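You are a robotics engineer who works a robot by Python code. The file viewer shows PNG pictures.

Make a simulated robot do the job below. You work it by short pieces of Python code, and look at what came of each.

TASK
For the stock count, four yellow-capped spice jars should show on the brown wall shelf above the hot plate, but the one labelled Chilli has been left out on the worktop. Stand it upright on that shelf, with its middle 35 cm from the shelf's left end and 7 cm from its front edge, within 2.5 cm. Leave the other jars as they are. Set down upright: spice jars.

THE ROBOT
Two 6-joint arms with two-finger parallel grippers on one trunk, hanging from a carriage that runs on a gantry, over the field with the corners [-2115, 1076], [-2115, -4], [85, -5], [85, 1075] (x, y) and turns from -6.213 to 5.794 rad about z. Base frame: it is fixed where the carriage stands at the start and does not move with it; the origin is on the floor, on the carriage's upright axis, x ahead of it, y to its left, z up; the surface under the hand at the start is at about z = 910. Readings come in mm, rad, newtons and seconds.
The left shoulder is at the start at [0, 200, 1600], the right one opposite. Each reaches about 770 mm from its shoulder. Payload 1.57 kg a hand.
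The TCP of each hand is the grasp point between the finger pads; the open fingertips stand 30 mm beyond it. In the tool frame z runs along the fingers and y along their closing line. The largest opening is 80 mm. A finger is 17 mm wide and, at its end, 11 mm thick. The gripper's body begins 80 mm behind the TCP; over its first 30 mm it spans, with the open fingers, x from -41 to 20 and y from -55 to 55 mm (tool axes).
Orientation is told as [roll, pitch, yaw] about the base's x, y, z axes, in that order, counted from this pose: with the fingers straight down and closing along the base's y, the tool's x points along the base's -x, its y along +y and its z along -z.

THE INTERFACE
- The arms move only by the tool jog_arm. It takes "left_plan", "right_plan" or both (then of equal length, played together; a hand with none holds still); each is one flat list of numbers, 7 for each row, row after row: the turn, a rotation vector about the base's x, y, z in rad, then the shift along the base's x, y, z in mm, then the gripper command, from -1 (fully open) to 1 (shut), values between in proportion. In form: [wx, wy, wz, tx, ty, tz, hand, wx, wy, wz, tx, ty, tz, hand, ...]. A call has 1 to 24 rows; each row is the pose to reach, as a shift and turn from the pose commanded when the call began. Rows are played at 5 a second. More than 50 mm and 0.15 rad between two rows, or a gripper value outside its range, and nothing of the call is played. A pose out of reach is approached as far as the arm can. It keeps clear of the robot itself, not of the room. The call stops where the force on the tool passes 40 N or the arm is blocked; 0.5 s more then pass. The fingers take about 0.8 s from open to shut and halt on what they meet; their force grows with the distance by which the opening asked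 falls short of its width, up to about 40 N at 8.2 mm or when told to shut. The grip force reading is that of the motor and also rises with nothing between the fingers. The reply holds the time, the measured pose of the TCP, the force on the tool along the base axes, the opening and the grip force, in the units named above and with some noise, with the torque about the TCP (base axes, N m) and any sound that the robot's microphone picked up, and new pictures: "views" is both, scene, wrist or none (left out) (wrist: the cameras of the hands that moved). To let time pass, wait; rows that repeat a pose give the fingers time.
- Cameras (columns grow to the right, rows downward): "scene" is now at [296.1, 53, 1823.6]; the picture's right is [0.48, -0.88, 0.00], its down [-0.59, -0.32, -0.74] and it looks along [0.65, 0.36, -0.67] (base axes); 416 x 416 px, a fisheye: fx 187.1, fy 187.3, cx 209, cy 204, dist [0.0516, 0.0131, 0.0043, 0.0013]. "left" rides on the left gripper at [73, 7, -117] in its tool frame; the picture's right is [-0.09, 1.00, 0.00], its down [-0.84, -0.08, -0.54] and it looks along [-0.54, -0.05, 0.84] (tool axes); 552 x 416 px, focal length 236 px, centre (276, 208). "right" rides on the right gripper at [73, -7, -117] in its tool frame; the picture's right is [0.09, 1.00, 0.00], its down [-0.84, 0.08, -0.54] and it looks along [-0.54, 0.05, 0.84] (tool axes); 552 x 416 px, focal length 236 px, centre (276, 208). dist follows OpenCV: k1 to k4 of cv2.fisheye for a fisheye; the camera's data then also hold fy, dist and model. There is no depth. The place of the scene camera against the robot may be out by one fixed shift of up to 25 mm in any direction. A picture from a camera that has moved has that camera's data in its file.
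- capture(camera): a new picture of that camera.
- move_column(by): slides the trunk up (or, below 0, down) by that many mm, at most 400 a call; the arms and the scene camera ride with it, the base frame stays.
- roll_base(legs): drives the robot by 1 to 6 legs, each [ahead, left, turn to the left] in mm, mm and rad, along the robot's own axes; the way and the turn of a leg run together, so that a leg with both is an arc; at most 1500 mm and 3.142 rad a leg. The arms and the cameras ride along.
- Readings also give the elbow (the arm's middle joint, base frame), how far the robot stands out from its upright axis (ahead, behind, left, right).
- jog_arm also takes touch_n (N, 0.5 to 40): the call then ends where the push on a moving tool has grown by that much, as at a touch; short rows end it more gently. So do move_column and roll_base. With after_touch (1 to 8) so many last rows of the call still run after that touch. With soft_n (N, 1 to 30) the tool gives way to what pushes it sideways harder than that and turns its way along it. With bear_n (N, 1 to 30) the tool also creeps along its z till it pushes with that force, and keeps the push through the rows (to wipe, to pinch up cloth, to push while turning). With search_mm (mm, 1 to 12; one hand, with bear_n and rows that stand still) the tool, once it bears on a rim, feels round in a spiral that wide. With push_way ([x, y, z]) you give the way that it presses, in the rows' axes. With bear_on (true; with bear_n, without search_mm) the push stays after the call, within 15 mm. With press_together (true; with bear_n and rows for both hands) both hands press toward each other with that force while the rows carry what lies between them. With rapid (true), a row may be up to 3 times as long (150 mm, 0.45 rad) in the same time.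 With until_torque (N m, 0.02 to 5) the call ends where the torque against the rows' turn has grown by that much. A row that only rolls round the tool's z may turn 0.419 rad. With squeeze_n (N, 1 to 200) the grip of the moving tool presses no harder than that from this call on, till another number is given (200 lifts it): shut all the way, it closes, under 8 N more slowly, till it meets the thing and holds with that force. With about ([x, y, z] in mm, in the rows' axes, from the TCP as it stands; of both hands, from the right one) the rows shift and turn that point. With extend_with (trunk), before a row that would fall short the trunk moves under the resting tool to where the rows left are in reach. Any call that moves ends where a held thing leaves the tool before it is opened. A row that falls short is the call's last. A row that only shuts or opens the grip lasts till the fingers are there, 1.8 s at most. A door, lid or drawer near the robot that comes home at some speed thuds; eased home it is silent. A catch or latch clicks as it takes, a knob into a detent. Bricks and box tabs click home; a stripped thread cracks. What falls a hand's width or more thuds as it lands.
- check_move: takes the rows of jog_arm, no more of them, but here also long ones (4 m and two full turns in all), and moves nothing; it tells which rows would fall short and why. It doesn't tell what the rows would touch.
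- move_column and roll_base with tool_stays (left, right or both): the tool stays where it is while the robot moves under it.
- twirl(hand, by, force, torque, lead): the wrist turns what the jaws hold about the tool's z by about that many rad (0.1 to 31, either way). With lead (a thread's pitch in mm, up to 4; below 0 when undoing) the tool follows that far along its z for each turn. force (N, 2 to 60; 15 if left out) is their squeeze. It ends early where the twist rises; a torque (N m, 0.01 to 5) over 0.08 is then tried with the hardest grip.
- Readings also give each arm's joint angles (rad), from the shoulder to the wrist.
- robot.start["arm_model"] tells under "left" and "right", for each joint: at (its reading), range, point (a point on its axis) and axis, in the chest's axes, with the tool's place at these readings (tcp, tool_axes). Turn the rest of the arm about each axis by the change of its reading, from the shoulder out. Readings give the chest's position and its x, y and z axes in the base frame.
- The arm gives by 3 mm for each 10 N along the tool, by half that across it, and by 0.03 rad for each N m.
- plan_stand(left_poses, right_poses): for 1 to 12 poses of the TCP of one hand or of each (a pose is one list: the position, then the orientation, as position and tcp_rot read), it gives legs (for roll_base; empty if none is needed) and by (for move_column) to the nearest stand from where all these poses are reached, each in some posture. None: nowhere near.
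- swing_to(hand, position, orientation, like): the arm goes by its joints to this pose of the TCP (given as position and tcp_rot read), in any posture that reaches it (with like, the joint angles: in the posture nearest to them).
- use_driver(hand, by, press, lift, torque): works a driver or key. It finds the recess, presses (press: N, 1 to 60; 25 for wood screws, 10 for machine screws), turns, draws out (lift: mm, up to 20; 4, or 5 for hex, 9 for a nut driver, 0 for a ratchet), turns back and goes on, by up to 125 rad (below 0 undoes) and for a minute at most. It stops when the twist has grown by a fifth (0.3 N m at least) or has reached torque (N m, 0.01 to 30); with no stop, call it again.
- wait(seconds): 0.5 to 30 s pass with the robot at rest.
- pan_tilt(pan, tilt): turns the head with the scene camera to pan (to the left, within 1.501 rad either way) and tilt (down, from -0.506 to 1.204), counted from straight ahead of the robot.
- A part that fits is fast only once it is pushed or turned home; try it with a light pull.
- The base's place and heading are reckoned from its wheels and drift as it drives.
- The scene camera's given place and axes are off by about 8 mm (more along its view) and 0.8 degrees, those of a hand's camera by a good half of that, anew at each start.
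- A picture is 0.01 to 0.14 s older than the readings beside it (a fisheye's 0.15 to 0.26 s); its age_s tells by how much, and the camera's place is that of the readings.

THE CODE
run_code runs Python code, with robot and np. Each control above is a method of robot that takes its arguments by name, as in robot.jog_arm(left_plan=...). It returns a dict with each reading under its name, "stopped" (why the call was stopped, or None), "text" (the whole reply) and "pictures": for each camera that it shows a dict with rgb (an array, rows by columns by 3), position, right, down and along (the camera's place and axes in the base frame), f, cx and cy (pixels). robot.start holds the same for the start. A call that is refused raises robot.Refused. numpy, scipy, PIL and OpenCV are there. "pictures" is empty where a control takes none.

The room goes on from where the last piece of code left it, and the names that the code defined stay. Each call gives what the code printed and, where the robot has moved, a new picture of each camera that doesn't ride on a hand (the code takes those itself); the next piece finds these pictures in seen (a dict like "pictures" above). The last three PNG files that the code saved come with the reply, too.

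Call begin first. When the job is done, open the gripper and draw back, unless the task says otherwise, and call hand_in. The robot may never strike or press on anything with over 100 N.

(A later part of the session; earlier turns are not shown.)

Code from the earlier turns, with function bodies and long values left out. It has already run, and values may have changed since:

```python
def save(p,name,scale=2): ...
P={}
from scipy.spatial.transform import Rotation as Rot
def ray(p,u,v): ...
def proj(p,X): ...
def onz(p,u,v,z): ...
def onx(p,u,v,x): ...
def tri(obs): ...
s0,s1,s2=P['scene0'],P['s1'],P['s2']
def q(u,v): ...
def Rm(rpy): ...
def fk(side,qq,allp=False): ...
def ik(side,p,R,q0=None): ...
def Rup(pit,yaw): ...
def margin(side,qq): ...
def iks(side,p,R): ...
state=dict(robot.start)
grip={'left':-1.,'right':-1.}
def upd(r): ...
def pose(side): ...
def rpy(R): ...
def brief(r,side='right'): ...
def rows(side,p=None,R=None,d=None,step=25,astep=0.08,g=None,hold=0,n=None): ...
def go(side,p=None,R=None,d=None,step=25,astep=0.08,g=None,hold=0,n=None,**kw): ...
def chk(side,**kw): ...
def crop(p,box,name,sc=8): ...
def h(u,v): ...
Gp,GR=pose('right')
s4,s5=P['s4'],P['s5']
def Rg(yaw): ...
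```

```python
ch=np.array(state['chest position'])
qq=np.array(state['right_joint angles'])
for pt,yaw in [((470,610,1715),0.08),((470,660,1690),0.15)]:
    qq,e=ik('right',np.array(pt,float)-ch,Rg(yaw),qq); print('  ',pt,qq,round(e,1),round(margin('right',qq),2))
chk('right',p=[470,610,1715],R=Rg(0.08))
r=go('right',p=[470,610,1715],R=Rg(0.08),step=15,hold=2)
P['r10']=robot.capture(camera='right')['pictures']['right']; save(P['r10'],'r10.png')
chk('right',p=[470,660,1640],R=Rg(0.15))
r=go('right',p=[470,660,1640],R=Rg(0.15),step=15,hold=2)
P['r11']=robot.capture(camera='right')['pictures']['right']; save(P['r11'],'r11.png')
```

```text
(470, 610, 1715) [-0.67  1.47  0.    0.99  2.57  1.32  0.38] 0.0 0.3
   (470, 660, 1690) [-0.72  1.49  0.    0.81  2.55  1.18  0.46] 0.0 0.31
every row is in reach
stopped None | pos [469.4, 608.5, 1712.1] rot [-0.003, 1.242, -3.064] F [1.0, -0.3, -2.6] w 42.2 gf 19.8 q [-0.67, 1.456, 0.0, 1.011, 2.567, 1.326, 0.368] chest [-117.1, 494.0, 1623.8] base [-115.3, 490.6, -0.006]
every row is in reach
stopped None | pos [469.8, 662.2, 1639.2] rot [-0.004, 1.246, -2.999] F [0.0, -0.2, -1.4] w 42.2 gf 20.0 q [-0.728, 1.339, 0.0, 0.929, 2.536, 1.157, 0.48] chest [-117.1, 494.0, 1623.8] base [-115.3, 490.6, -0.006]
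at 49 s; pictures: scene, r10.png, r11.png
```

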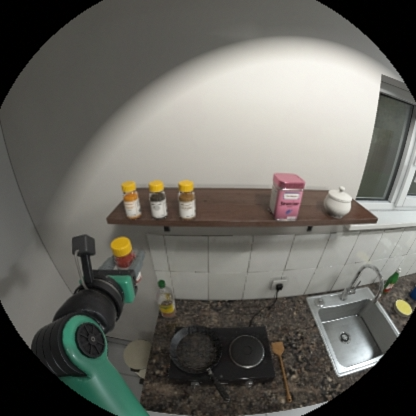

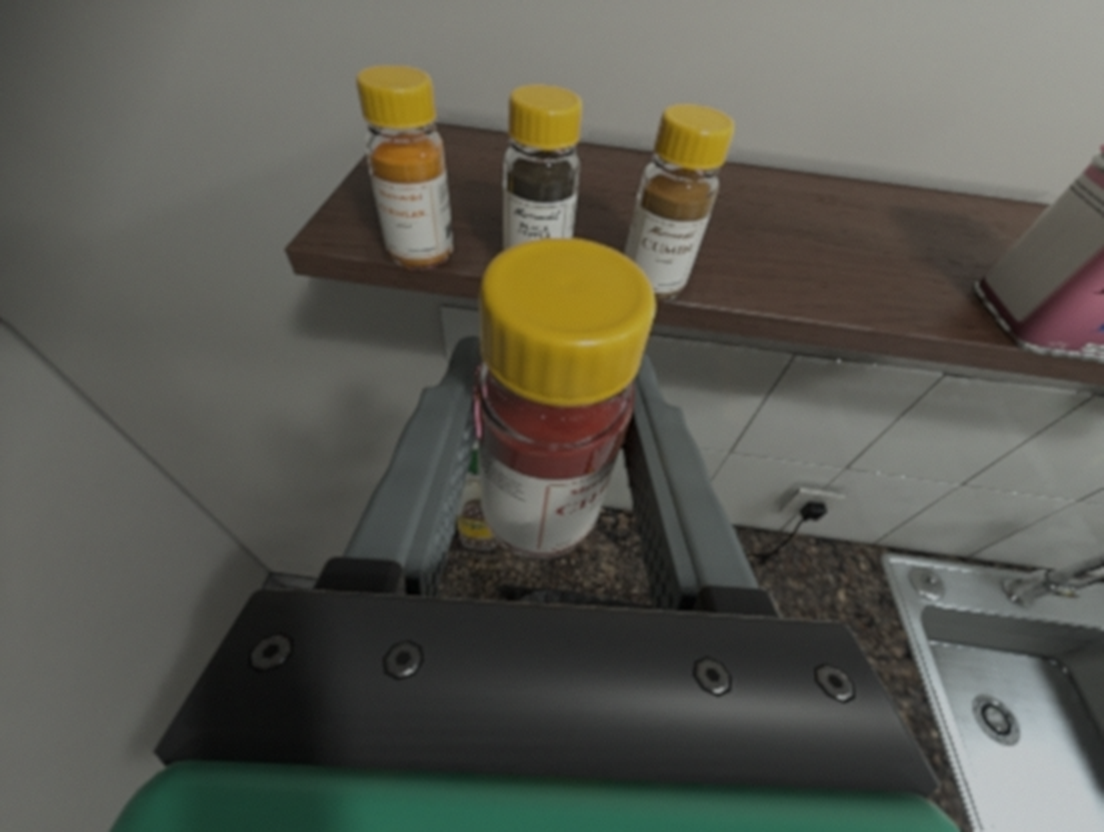

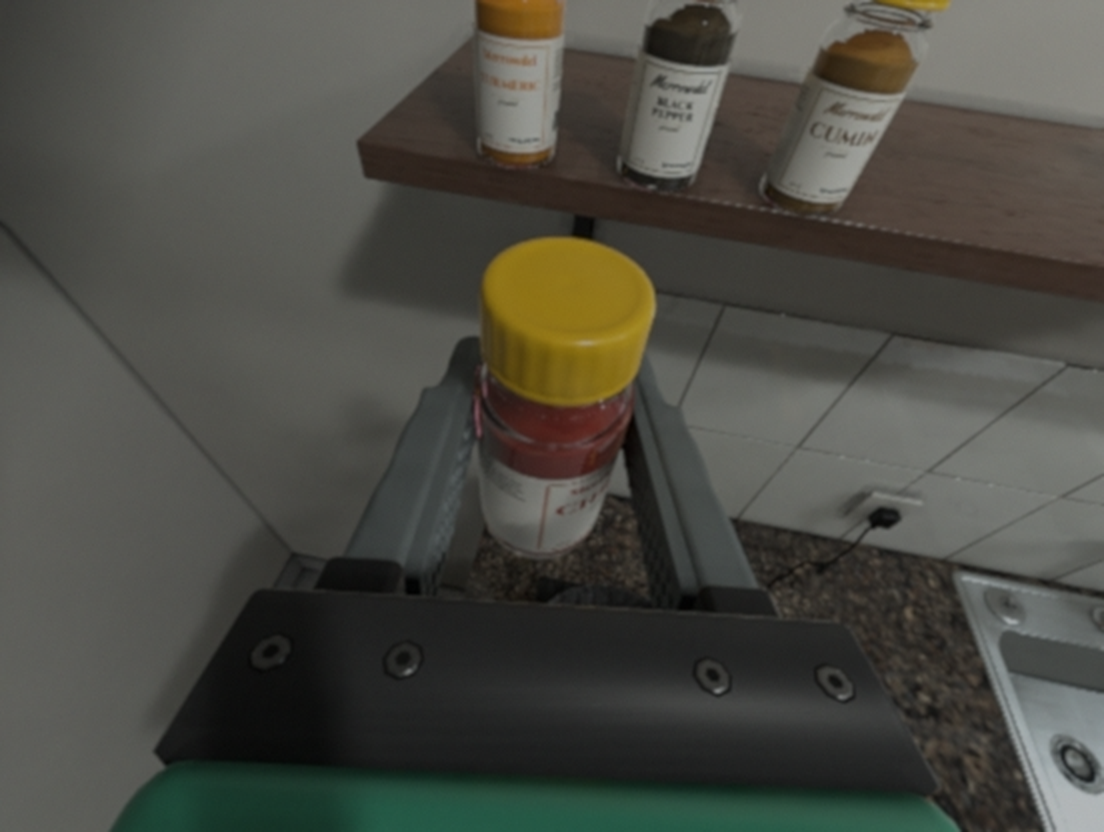

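```python
r8,r9,r10,r11=[P['r%d'%i] for i in (8,9,10,11)]
print('FL top',tri([(r10,*h(285,249)),(r11,*h(357,142))]))
print('FL bot',tri([(r10,*h(295,274)),(r11,*h(364,177))]))
print('cumin cap',tri([(r9,*h(301,102)),(r10,*h(698,119))]))
print('pepper cap',tri([(r9,*h(115,97)),(r10,*h(546,98))]))
Xc,_=tri([(r9,*h(301,102)),(r10,*h(698,119))])
for z in [Xc[2]-100,1615,1625]:
    print('z',z)
    print(' FL',onz(r10,*h(285,249),z),onz(r11,*h(357,142),z))
    print(' left edge',onz(r10,*h(362,160),z),onz(r11,*h(473,38),z),onz(r9,*h(80,142),z))
    print(' front top',onz(r11,*h(800,215),z),onz(r11,*h(1100,265),z),onz(r10,*h(900,334),z),onz(r9,*h(430,304),z),onz(r9,*h(900,293),z))
    print(' back',onz(r9,*h(500,147),z),onz(r10,*h(900,186),z))
    print(' tin',onz(r9,*h(692,245),z),onz(r9,*h(722,294),z))
crop(r10,(130,100,200,150),'c10.png',12)
crop(r9,(180,120,380,180),'c9.png',6)
```

```text
FL top (array([ 645.57,  803.17, 1626.23]), [array([0.1, 0.1]), array([-0.2, -0.1])])
FL bot (array([ 645.07,  803.09, 1607.06]), [array([-0.1, -0. ]), array([0.1, 0.1])])
cumin cap (array([ 664.99,  555.28, 1728.79]), [array([-0. , -0.1]), array([-0. ,  0.1])])
pepper cap (array([ 665.74,  636.28, 1727.87]), [array([-0.4, -1. ]), array([-0. ,  0.8])])
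z 1628.7924779674818
 FL [ 642.13  800.83 1628.79] [ 639.77  799.75 1628.79]
 left edge [ 778.77  798.98 1628.79] [ 860.47  797.73 1628.79] [ 852.88  791.92 1628.79]
 front top [ 642.29  558.11 1628.79] [ 643.28  403.74 1628.79] [ 642.57  388.91 1628.79] [ 637.9   505.59 1628.79] [ 643.25  169.03 1628.79]
 back [ 870.02  448.63 1628.79] [ 876.55  305.75 1628.79]
 tin [ 705.37  310.38 1628.79] [ 644.5   308.09 1628.79]
z 1615
 FL [ 661.07  814.67 1615.  ] [ 670.1   816.75 1615.  ]
 left edge [ 807.6   812.68 1615.  ] [ 916.89  814.49 1615.  ] [ 885.89  814.65 1615.  ]
 front top [ 672.92  546.55 1615.  ] [ 674.03  373.94 1615.  ] [ 661.54  372.96 1615.  ] [ 655.48  507.78 1615.  ] [ 661.22  147.07 1615.  ]
 back [ 904.26  446.73 1615.  ] [ 912.44  283.78 1615.  ]
 tin [ 727.8   298.56 1615.  ] [ 662.56  296.1  1615.  ]
z 1625
 FL [ 647.34  804.64 1625.  ] [ 648.11  804.43 1625.  ]
 left edge [ 786.7   802.74 1625.  ] [ 875.99  802.33 1625.  ] [ 861.95  798.17 1625.  ]
 front top [ 650.71  554.93 1625.  ] [ 651.73  395.55 1625.  ] [ 647.79  384.53 1625.  ] [ 642.73  506.19 1625.  ] [ 648.19  162.99 1625.  ]
 back [ 879.43  448.1  1625.  ] [ 886.42  299.71 1625.  ]
 tin [ 711.53  307.13 1625.  ] [ 649.47  304.79 1625.  ]
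at 49 s; pictures: c10.png, c9.png
```

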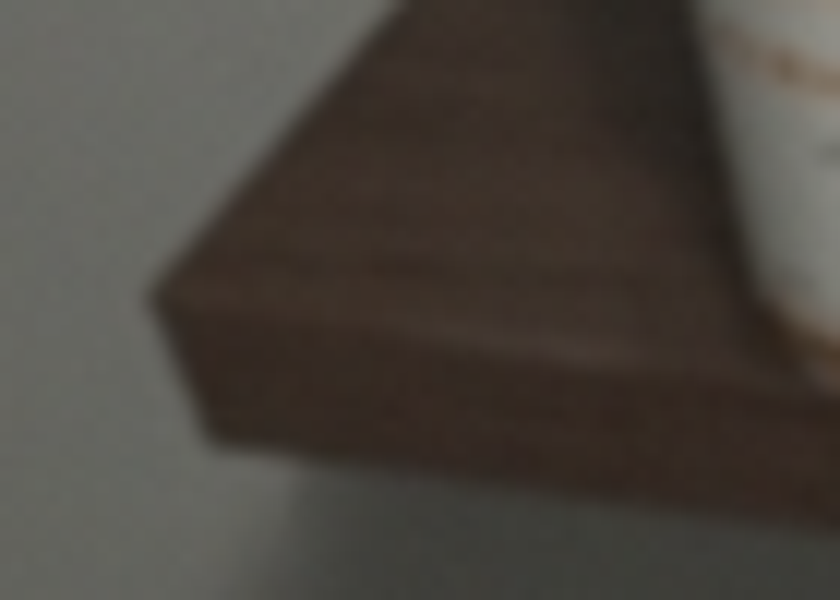

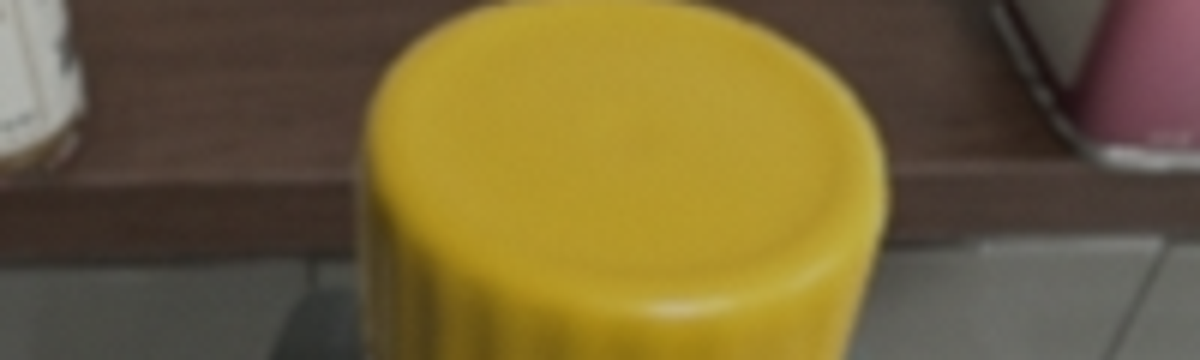

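```python
chk('right',p=[475,505,1722],R=Rg(0.0))
r=go('right',p=[475,505,1722],R=Rg(0.0),step=15,hold=1)
r=upd(robot.roll_base(legs=[[110,-50,0]])); brief(r)
P['r12']=robot.capture(camera='right')['pictures']['right']; save(P['r12'],'r12.png')
print(rpy(GR))
```

```text
every row is in reach
stopped None | pos [475.6, 504.4, 1725.0] rot [-0.014, 1.241, 3.133] F [-0.2, 0.7, -2.2] w 42.2 gf 19.8 q [-0.501, 1.381, 0.0, 1.319, 2.674, 1.511, 0.209] chest [-117.1, 494.0, 1623.8] base [-115.3, 490.6, -0.006]
stopped None | pos [585.4, 454.7, 1725.0] rot [-0.014, 1.241, 3.133] F [-0.4, -0.8, -1.1] w 42.2 gf 20.1 q [-0.503, 1.381, 0.0, 1.319, 2.672, 1.51, 0.211] chest [-7.3, 445.2, 1624.0] base [-10.2, 443.9, -0.003]
[-0.01  1.24  3.13]
at 54 s; pictures: scene, r12.png
```

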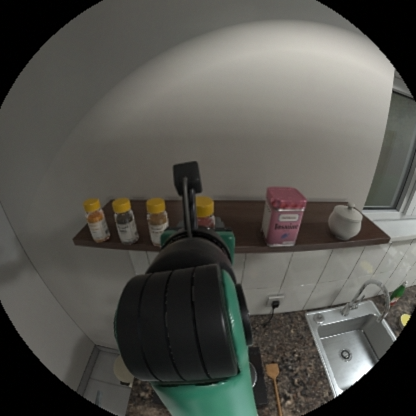

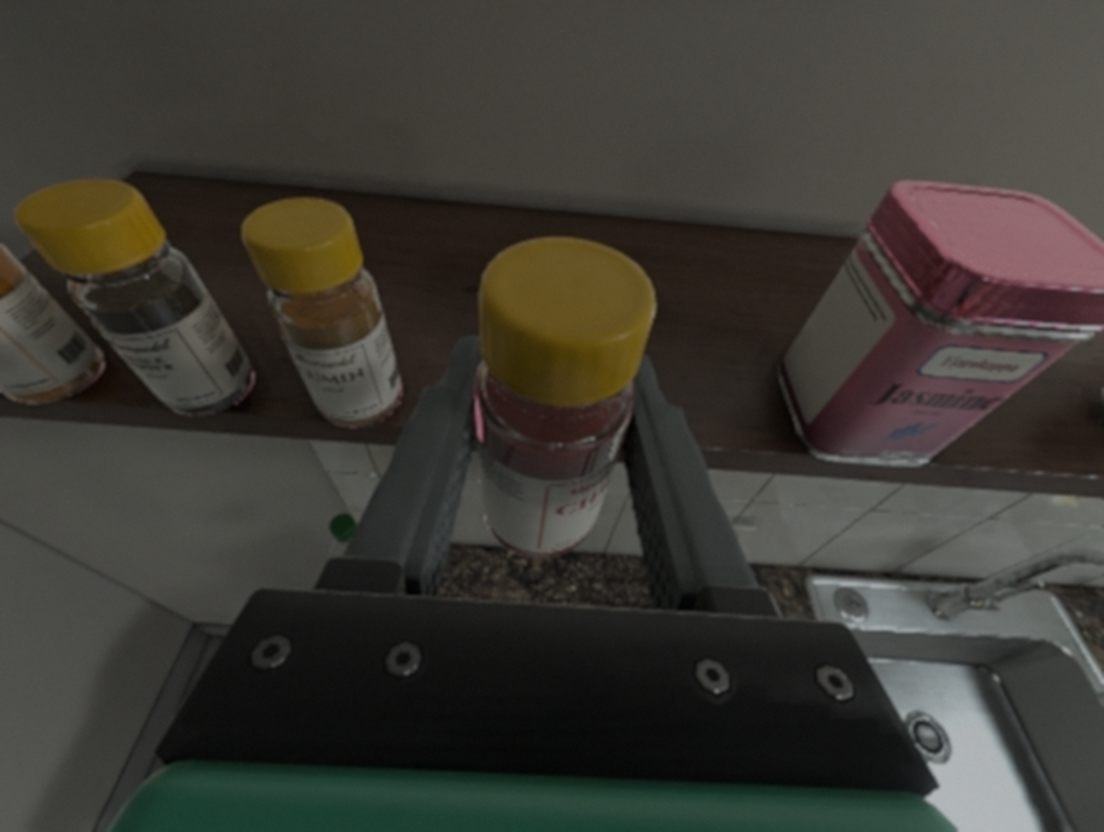

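```python
r12=P['r12']
print('cumin',onz(r12,*h(298,222),1728.5),'pepper',onz(r12,*h(79,204),1728),'backleft',onz(r12,*h(135,172),1627))
print('front',onz(r12,*h(750,449),1627),onz(r12,*h(1000,468),1627))
print(tri([(r9,*h(301,102)),(r10,*h(698,119)),(r12,*h(298,222))]))
r=upd(robot.roll_base(legs=[[75,0,0]],touch_n=5)); brief(r)
P['r13']=robot.capture(camera='right')['pictures']['right']; save(P['r13'],'r13.png')
chk('right',p=[717,452,1705],R=Rg(0.0))
```

```text
cumin [ 664.18  555.65 1728.5 ] pepper [ 663.31  634.99 1728.  ] backleft [ 877.13  795.   1627.  ]
front [ 648.6   341.86 1627.  ] [ 648.63  198.75 1627.  ]
(array([ 663.91,  555.28, 1729.01]), [array([-0.3,  0. ]), array([0.1, 0.3]), array([ 0.1, -0.4])])
stopped None | pos [660.1, 455.5, 1724.6] rot [-0.014, 1.241, 3.133] F [-0.4, -0.8, -0.6] w 42.2 gf 19.5 q [-0.503, 1.381, 0.0, 1.319, 2.672, 1.51, 0.211] chest [66.4, 444.3, 1623.5] base [65.0, 442.1, 0.002]
every row is in reach
at 56 s; pictures: scene, r13.png
```

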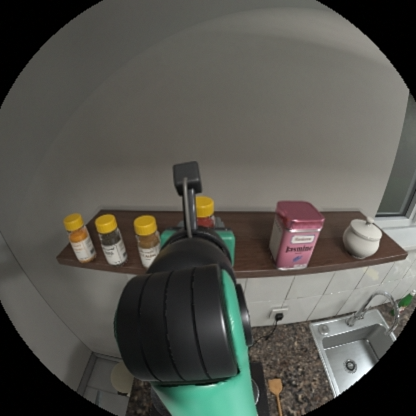

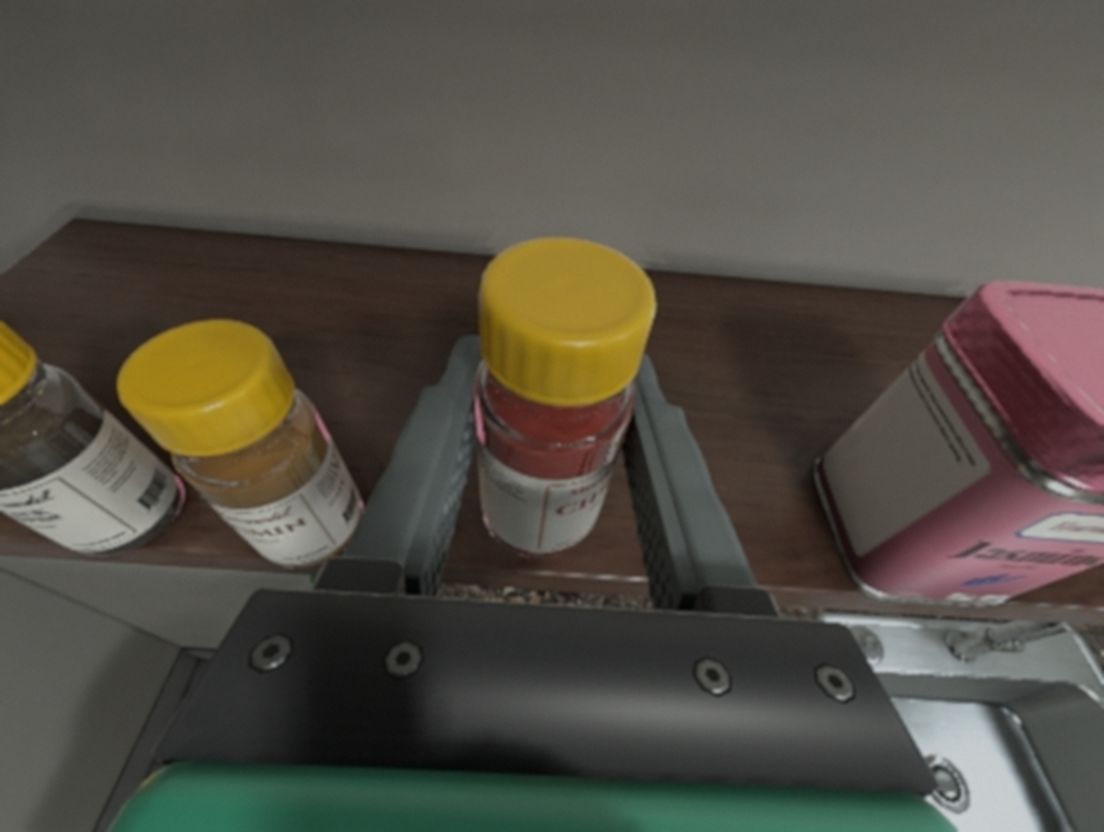

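```python
r13=P['r13']
print('cumin',onz(r13,*h(196,364),1729),'backleft',onz(r13,*h(76,219),1627),'left',onz(r13,*h(0,274),1627))
print('front',onz(r13,*h(600,577),1627),onz(r13,*h(100,560),1627),onz(r13,*h(800,591),1627))
print('held cap',onz(r13,*h(568,285),state['right_position'][2]+45), state['right_position'])
r=go('right',p=[717,451,1706],R=Rg(0.0),step=8,touch_n=4)
P['r14']=robot.capture(camera='right')['pictures']['right']; save(P['r14'],'r14.png')
p,R=pose('right'); print('tilt',Rot.from_matrix(R@GR.T).as_rotvec()*57.3)
print(robot.wait(seconds=0.5)['right_contact_force'])
```

```text
cumin [ 662.38  556.73 1729.  ] backleft [ 879.8   796.77 1627.  ] left [ 813.43  800.35 1627.  ]
front [ 646.37  426.33 1627.  ] [ 640.27  635.08 1627.  ] [ 645.77  335.85 1627.  ]
held cap [ 657.97  456.2  1769.6 ] [660.1, 455.5, 1724.6]
stopped None | pos [716.8, 452.3, 1706.4] rot [-0.014, 1.241, 3.133] F [-0.9, -0.1, -0.5] w 42.2 gf 19.4 q [-0.44, 1.456, 0.0, 0.981, 2.71, 1.257, 0.295] chest [66.5, 444.3, 1623.5] base [65.0, 442.1, 0.002]
tilt [0.06 0.11 0.28]
[-0.2, 0.5, -0.6]
at 59 s; pictures: scene, r14.png
```

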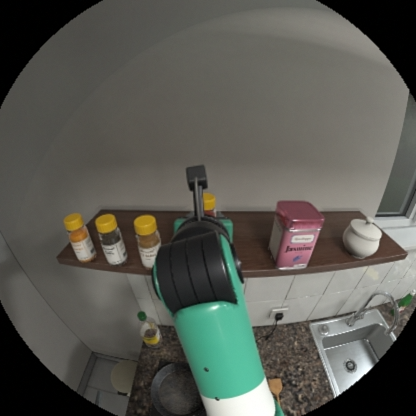

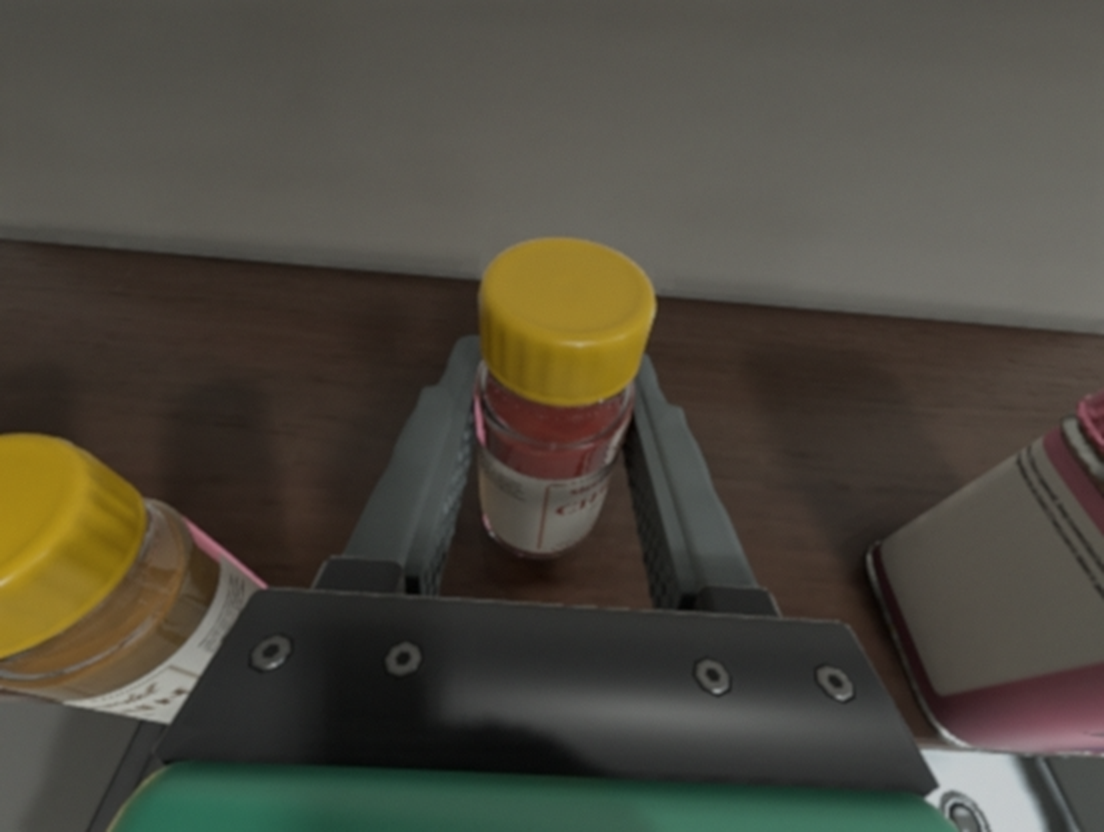

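```python
r=go('right',d=[0,-1,-34],n=22,touch_n=2.5)
print(r['text'])
w=upd(robot.wait(seconds=0.7)); brief(w)
P['r15']=robot.capture(camera='right')['pictures']['right']; save(P['r15'],'r15.png')
```

```text
stopped stopped in row 17 (right hand): the force on the tool changed by as much as was asked; the commanded pose now lies on the row's line, as far along as the tool got | pos [715.7, 451.1, 1685.8] rot [-0.011, 1.24, 3.135] F [0.4, -0.3, -0.3] w 42.2 gf 20.5 q [-0.436, 1.386, 0.0, 1.047, 2.712, 1.253, 0.295] chest [66.6, 444.3, 1623.4] base [65.1, 442.1, 0.002]
clock: 63.2
left_position: [413.3, 792.9, 1267.2]
left_tcp_rot: [0.014, -1.25, 0.243]
left_contact_force: [-1.0, -0.3, 0.3]
left_ft_torque: [0.0, 0.01, 0.03]
left_grip_width: 80.4
left_grip_force: 0.0
left_joint angles: [0.595, -0.333, 0.0, 2.091, 0.586, -0.611, -0.614]
left_elbow: [10.7, 607.6, 1328.8]
right_position: [715.7, 451.1, 1685.8]
right_tcp_rot: [-0.011, 1.24, 3.135]
right_contact_force: [0.4, -0.3, -0.3]
right_ft_torque: [0.02, -0.07, -0.01]
right_grip_width: 42.2
right_grip_force: 20.5
right_joint angles: [-0.436, 1.386, 0.0, 1.047, 2.712, 1.253, 0.295]
right_elbow: [341.9, 373.0, 1600.4]
right joints allow a turn about the tool's z of: [2.618, -3.316]
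trunk travel left (down, up): [-623.0, 13.0]
robot x, y, heading: [65.1, 442.1, 0.002]
stands out: [681.0, 122.0, 406.0, 283.0]
chest position: [66.6, 444.3, 1623.4]
chest axes: [[1.0, 0.0006, 0.0], [-0.0006, 1.0, 0.0], [0.0, 0.0, 1.0]]
head pan, tilt: [0.0, 0.452]
stopped in row 17 (right hand): the force on the tool changed by as much as was asked; the commanded pose now lies on the row's line, as far along as the tool got
stopped None | pos [715.7, 451.1, 1685.8] rot [-0.011, 1.24, 3.135] F [0.0, 0.6, 0.1] w 42.2 gf 20.1 q [-0.436, 1.388, 0.0, 1.047, 2.712, 1.253, 0.295] chest [66.6, 444.3, 1623.5] base [65.0, 442.1, 0.002]
at 64 s; pictures: scene, r15.png
```

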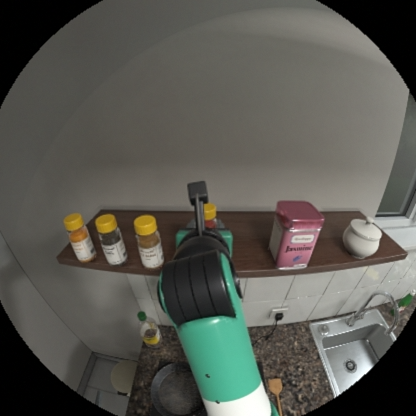

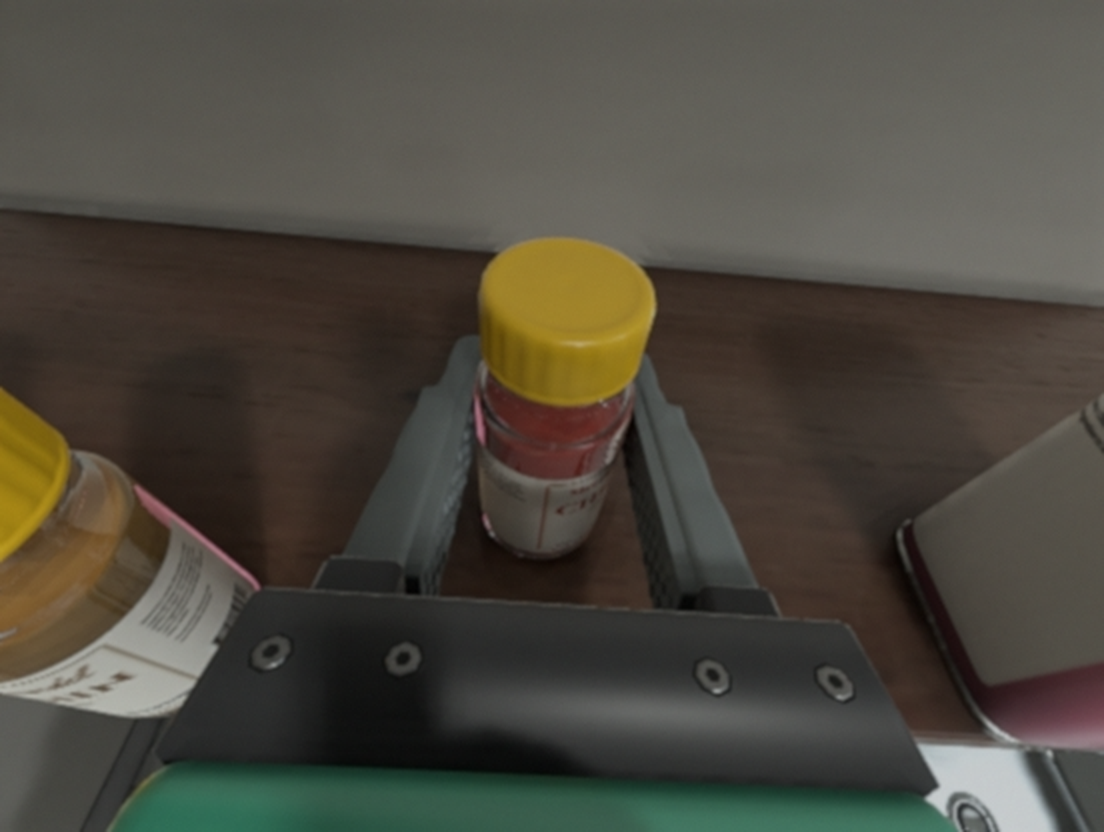

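```python
pl=[]
for g in [-0.1,-0.2,-0.35,-0.5,-0.65,-0.65,-0.65]: pl+=[0,0,0,0,0,0,g]
grip['right']=-0.65
r=upd(robot.jog_arm(right_plan=pl)); brief(r)
P['r16']=robot.capture(camera='right')['pictures']['right']; save(P['r16'],'r16.png')
```

```text
stopped None | pos [717.1, 450.6, 1685.7] rot [-0.009, 1.241, 3.13] F [0.2, -0.4, -0.1] w 66.1 gf 0.0 q [-0.44, 1.391, 0.0, 1.033, 2.7, 1.248, 0.305] chest [66.5, 444.3, 1623.5] base [65.0, 442.1, 0.002]
at 66 s; pictures: scene, r16.png
```

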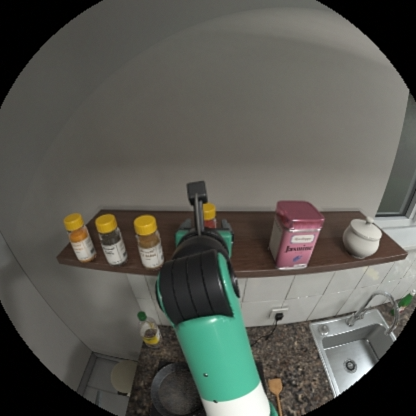

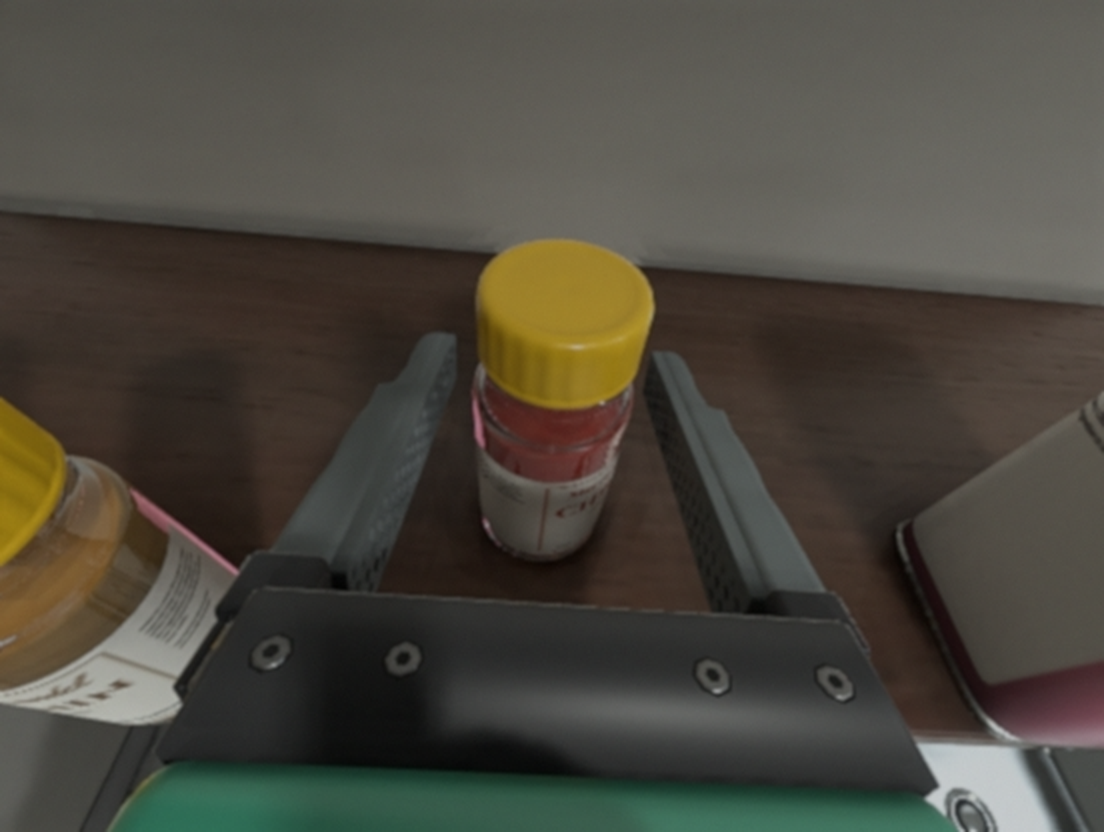

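```python
r=go('right',d=[-85,0,12],step=8,touch_n=4)
P['r17']=robot.capture(camera='right')['pictures']['right']; save(P['r17'],'r17.png')
if r['stopped'] is None:
    r=upd(robot.roll_base(legs=[[-160,0,0]])); brief(r)
    r=go('right',d=[0,0,20],g=-1.,hold=2)
    P['r18']=robot.capture(camera='right')['pictures']['right']; save(P['r18'],'r18.png')
```

```text
stopped None | pos [631.8, 449.2, 1696.4] rot [-0.009, 1.241, 3.13] F [-0.5, 0.0, 0.1] w 66.1 gf 0.0 q [-0.527, 1.248, 0.0, 1.552, 2.642, 1.602, 0.175] chest [66.5, 444.3, 1623.5] base [65.0, 442.1, 0.002]
stopped None | pos [471.8, 450.2, 1696.8] rot [-0.009, 1.241, 3.13] F [0.5, -0.4, 0.9] w 66.1 gf 0.0 q [-0.527, 1.248, 0.0, 1.55, 2.641, 1.6, 0.175] chest [-94.2, 443.8, 1623.9] base [-98.2, 444.6, -0.0]
stopped None | pos [469.4, 449.7, 1716.6] rot [-0.009, 1.239, 3.13] F [0.1, -0.3, 0.9] w 79.9 gf 0.1 q [-0.529, 1.309, 0.0, 1.51, 2.639, 1.62, 0.166] chest [-94.1, 443.9, 1624.0] base [-94.9, 442.8, -0.001]
at 72 s; pictures: scene, r17.png, r18.png
```

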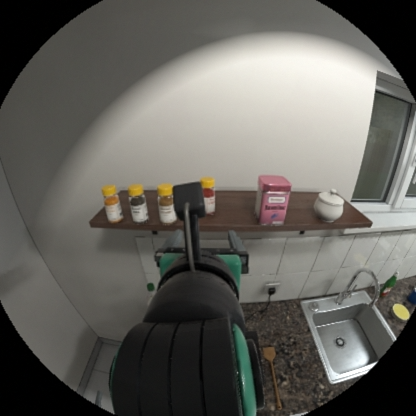

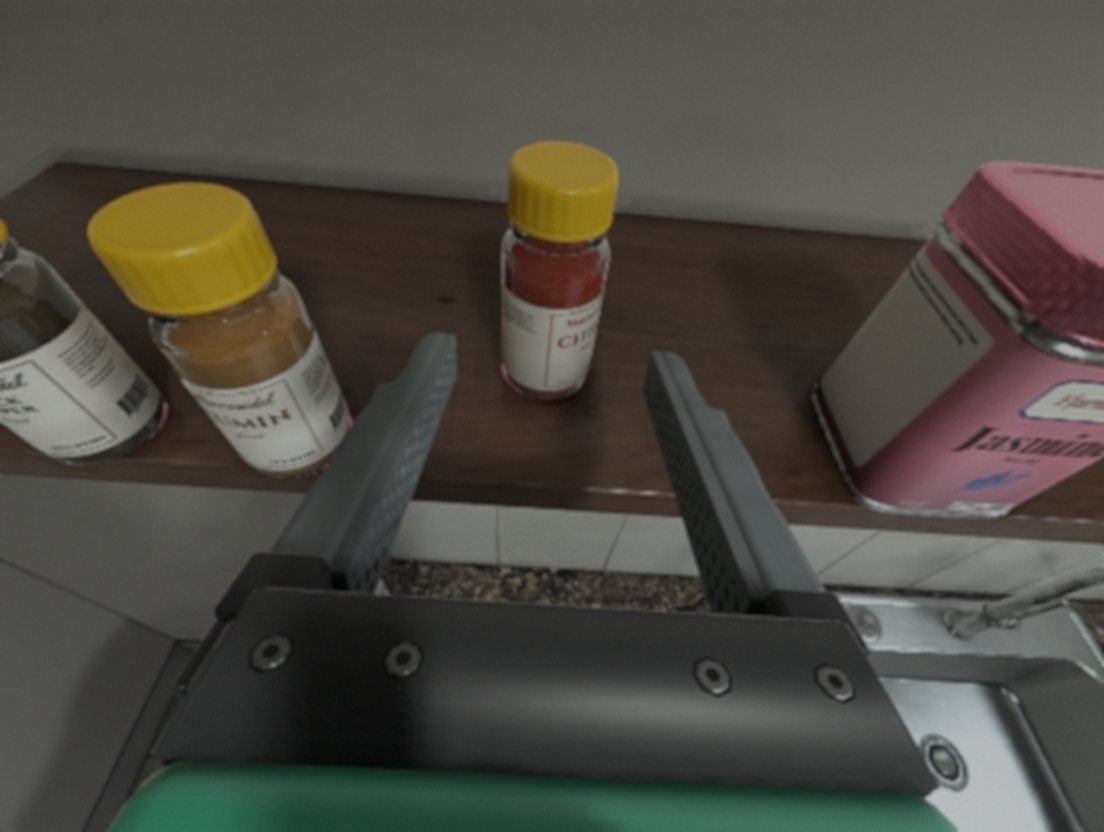

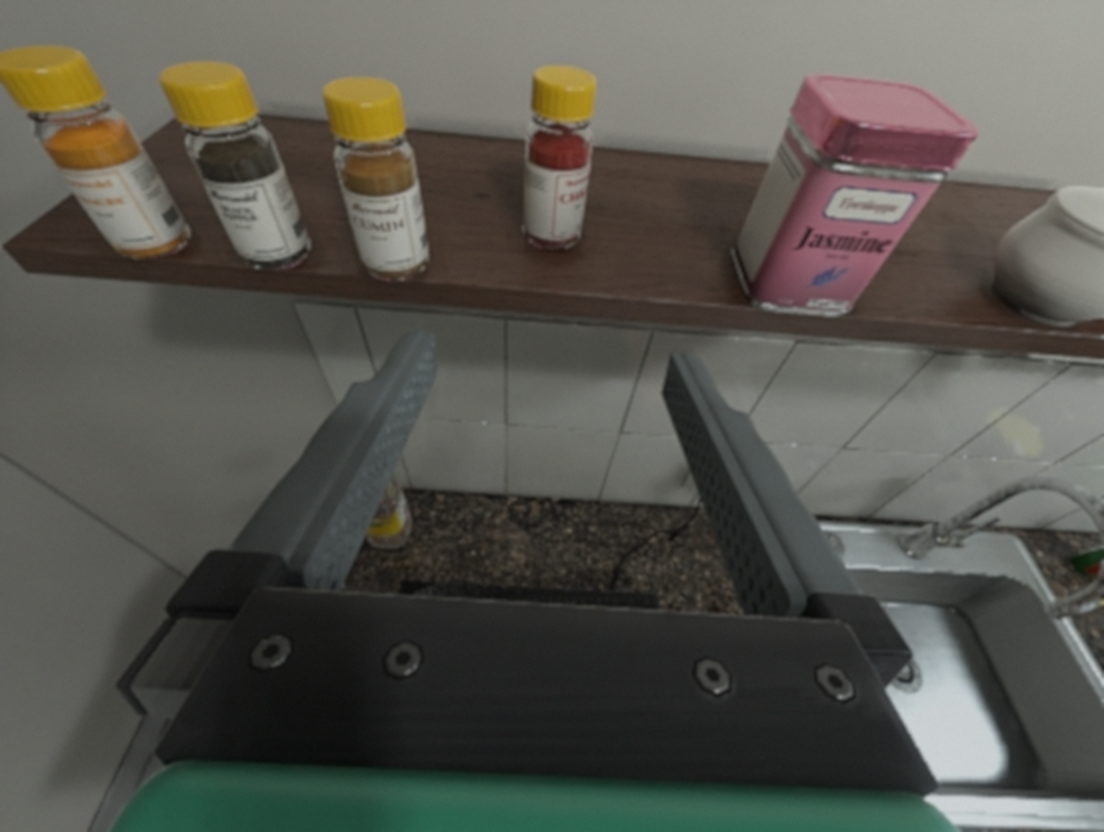

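```python
r17,r18=P['r17'],P['r18']
C,e=tri([(P['r16'],*h(565,287)),(r17,*h(564,166)),(r18,*h(564,77))]); print('chilli cap',C,e)
z=1629
FL=onz(r18,*h(3,246),z); BL=onz(r18,*h(178,116),z); print('FL',FL,'BL',BL)
f17=onz(r17,*h(625,492),z); f18=onz(r18,*h(560,293),z); print('front',f17,f18)
b=onz(r17,*h(543,401),z); print('base front',b)
print('from left',FL[1]-C[1],802-C[1],'from front',C[0]-f17[0],b[0]+21-f17[0])
print('cumin',onz(r18,*h(362,91),1729),onz(r17,*h(169,219),1729),'pepper',onz(r18,*h(202,74),1729))
r=go('right',d=[-30,-20,-300],step=20,hold=1)
r=upd(robot.wait(seconds=2))
P['s6']=robot.capture(camera='scene')['pictures']['scene']; save(P['s6'],'s6.png',3)
```

```text
chilli cap [ 714.99  451.99 1729.71] [array([0.4, 0.7]), array([-0.4, -1.1]), array([0.1, 0.5])]
FL [ 642.02  794.33 1629.  ] BL [ 851.97  793.53 1629.  ]
front [ 645.53  414.42 1629.  ] [ 643.95  443.35 1629.  ]
base front [ 692.61  451.17 1629.  ]
from left 342.3446595298526 350.00973006860704 from front 69.46018711057127 68.07844501859381
cumin [ 663.4  556.1 1729. ] [ 661.21  555.99 1729.  ] pepper [ 663.09  635.65 1729.  ]
stopped None | pos [441.2, 430.4, 1415.8] rot [-0.009, 1.241, 3.13] F [0.5, 0.1, 0.7] w 79.9 gf 0.1 q [-0.522, 0.471, 0.0, 1.77, 2.585, 1.114, 0.456] chest [-94.1, 443.9, 1624.1] base [-94.9, 442.8, -0.001]
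at 78 s; pictures: scene, s6.png
```

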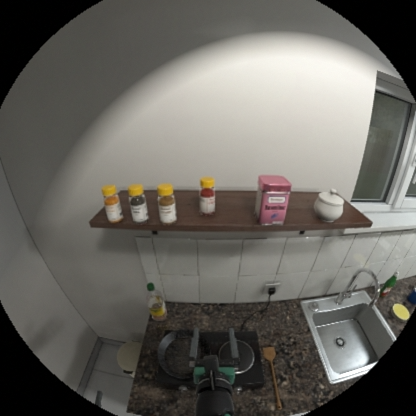

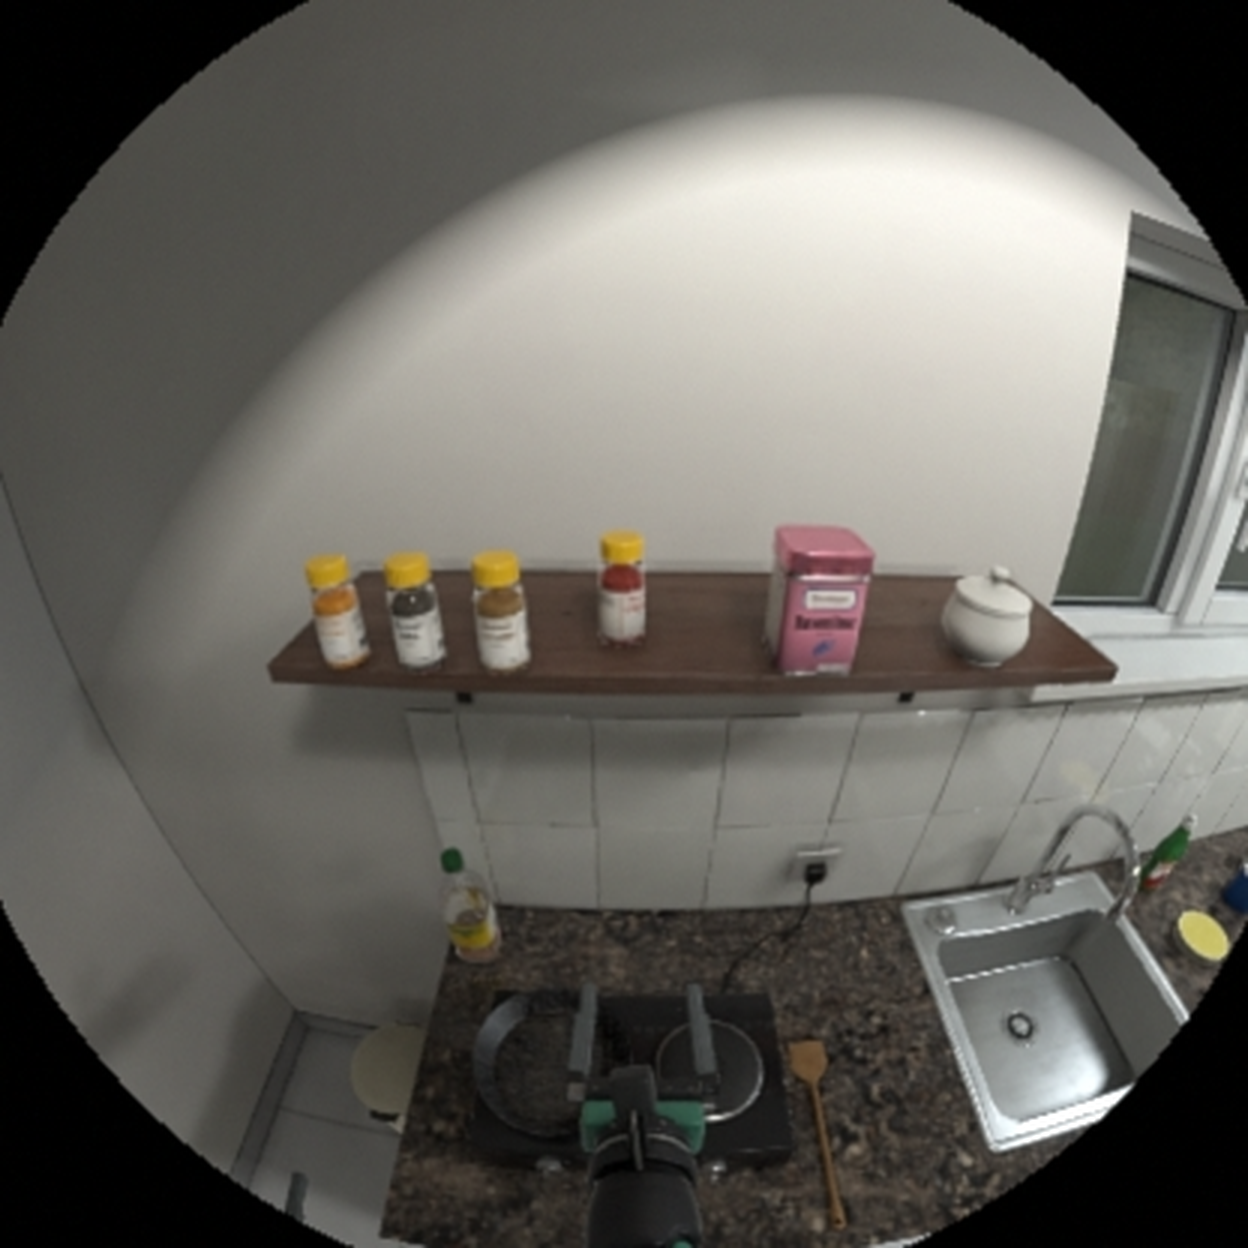

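Request:
hand_in()

```text
Handed in.
```

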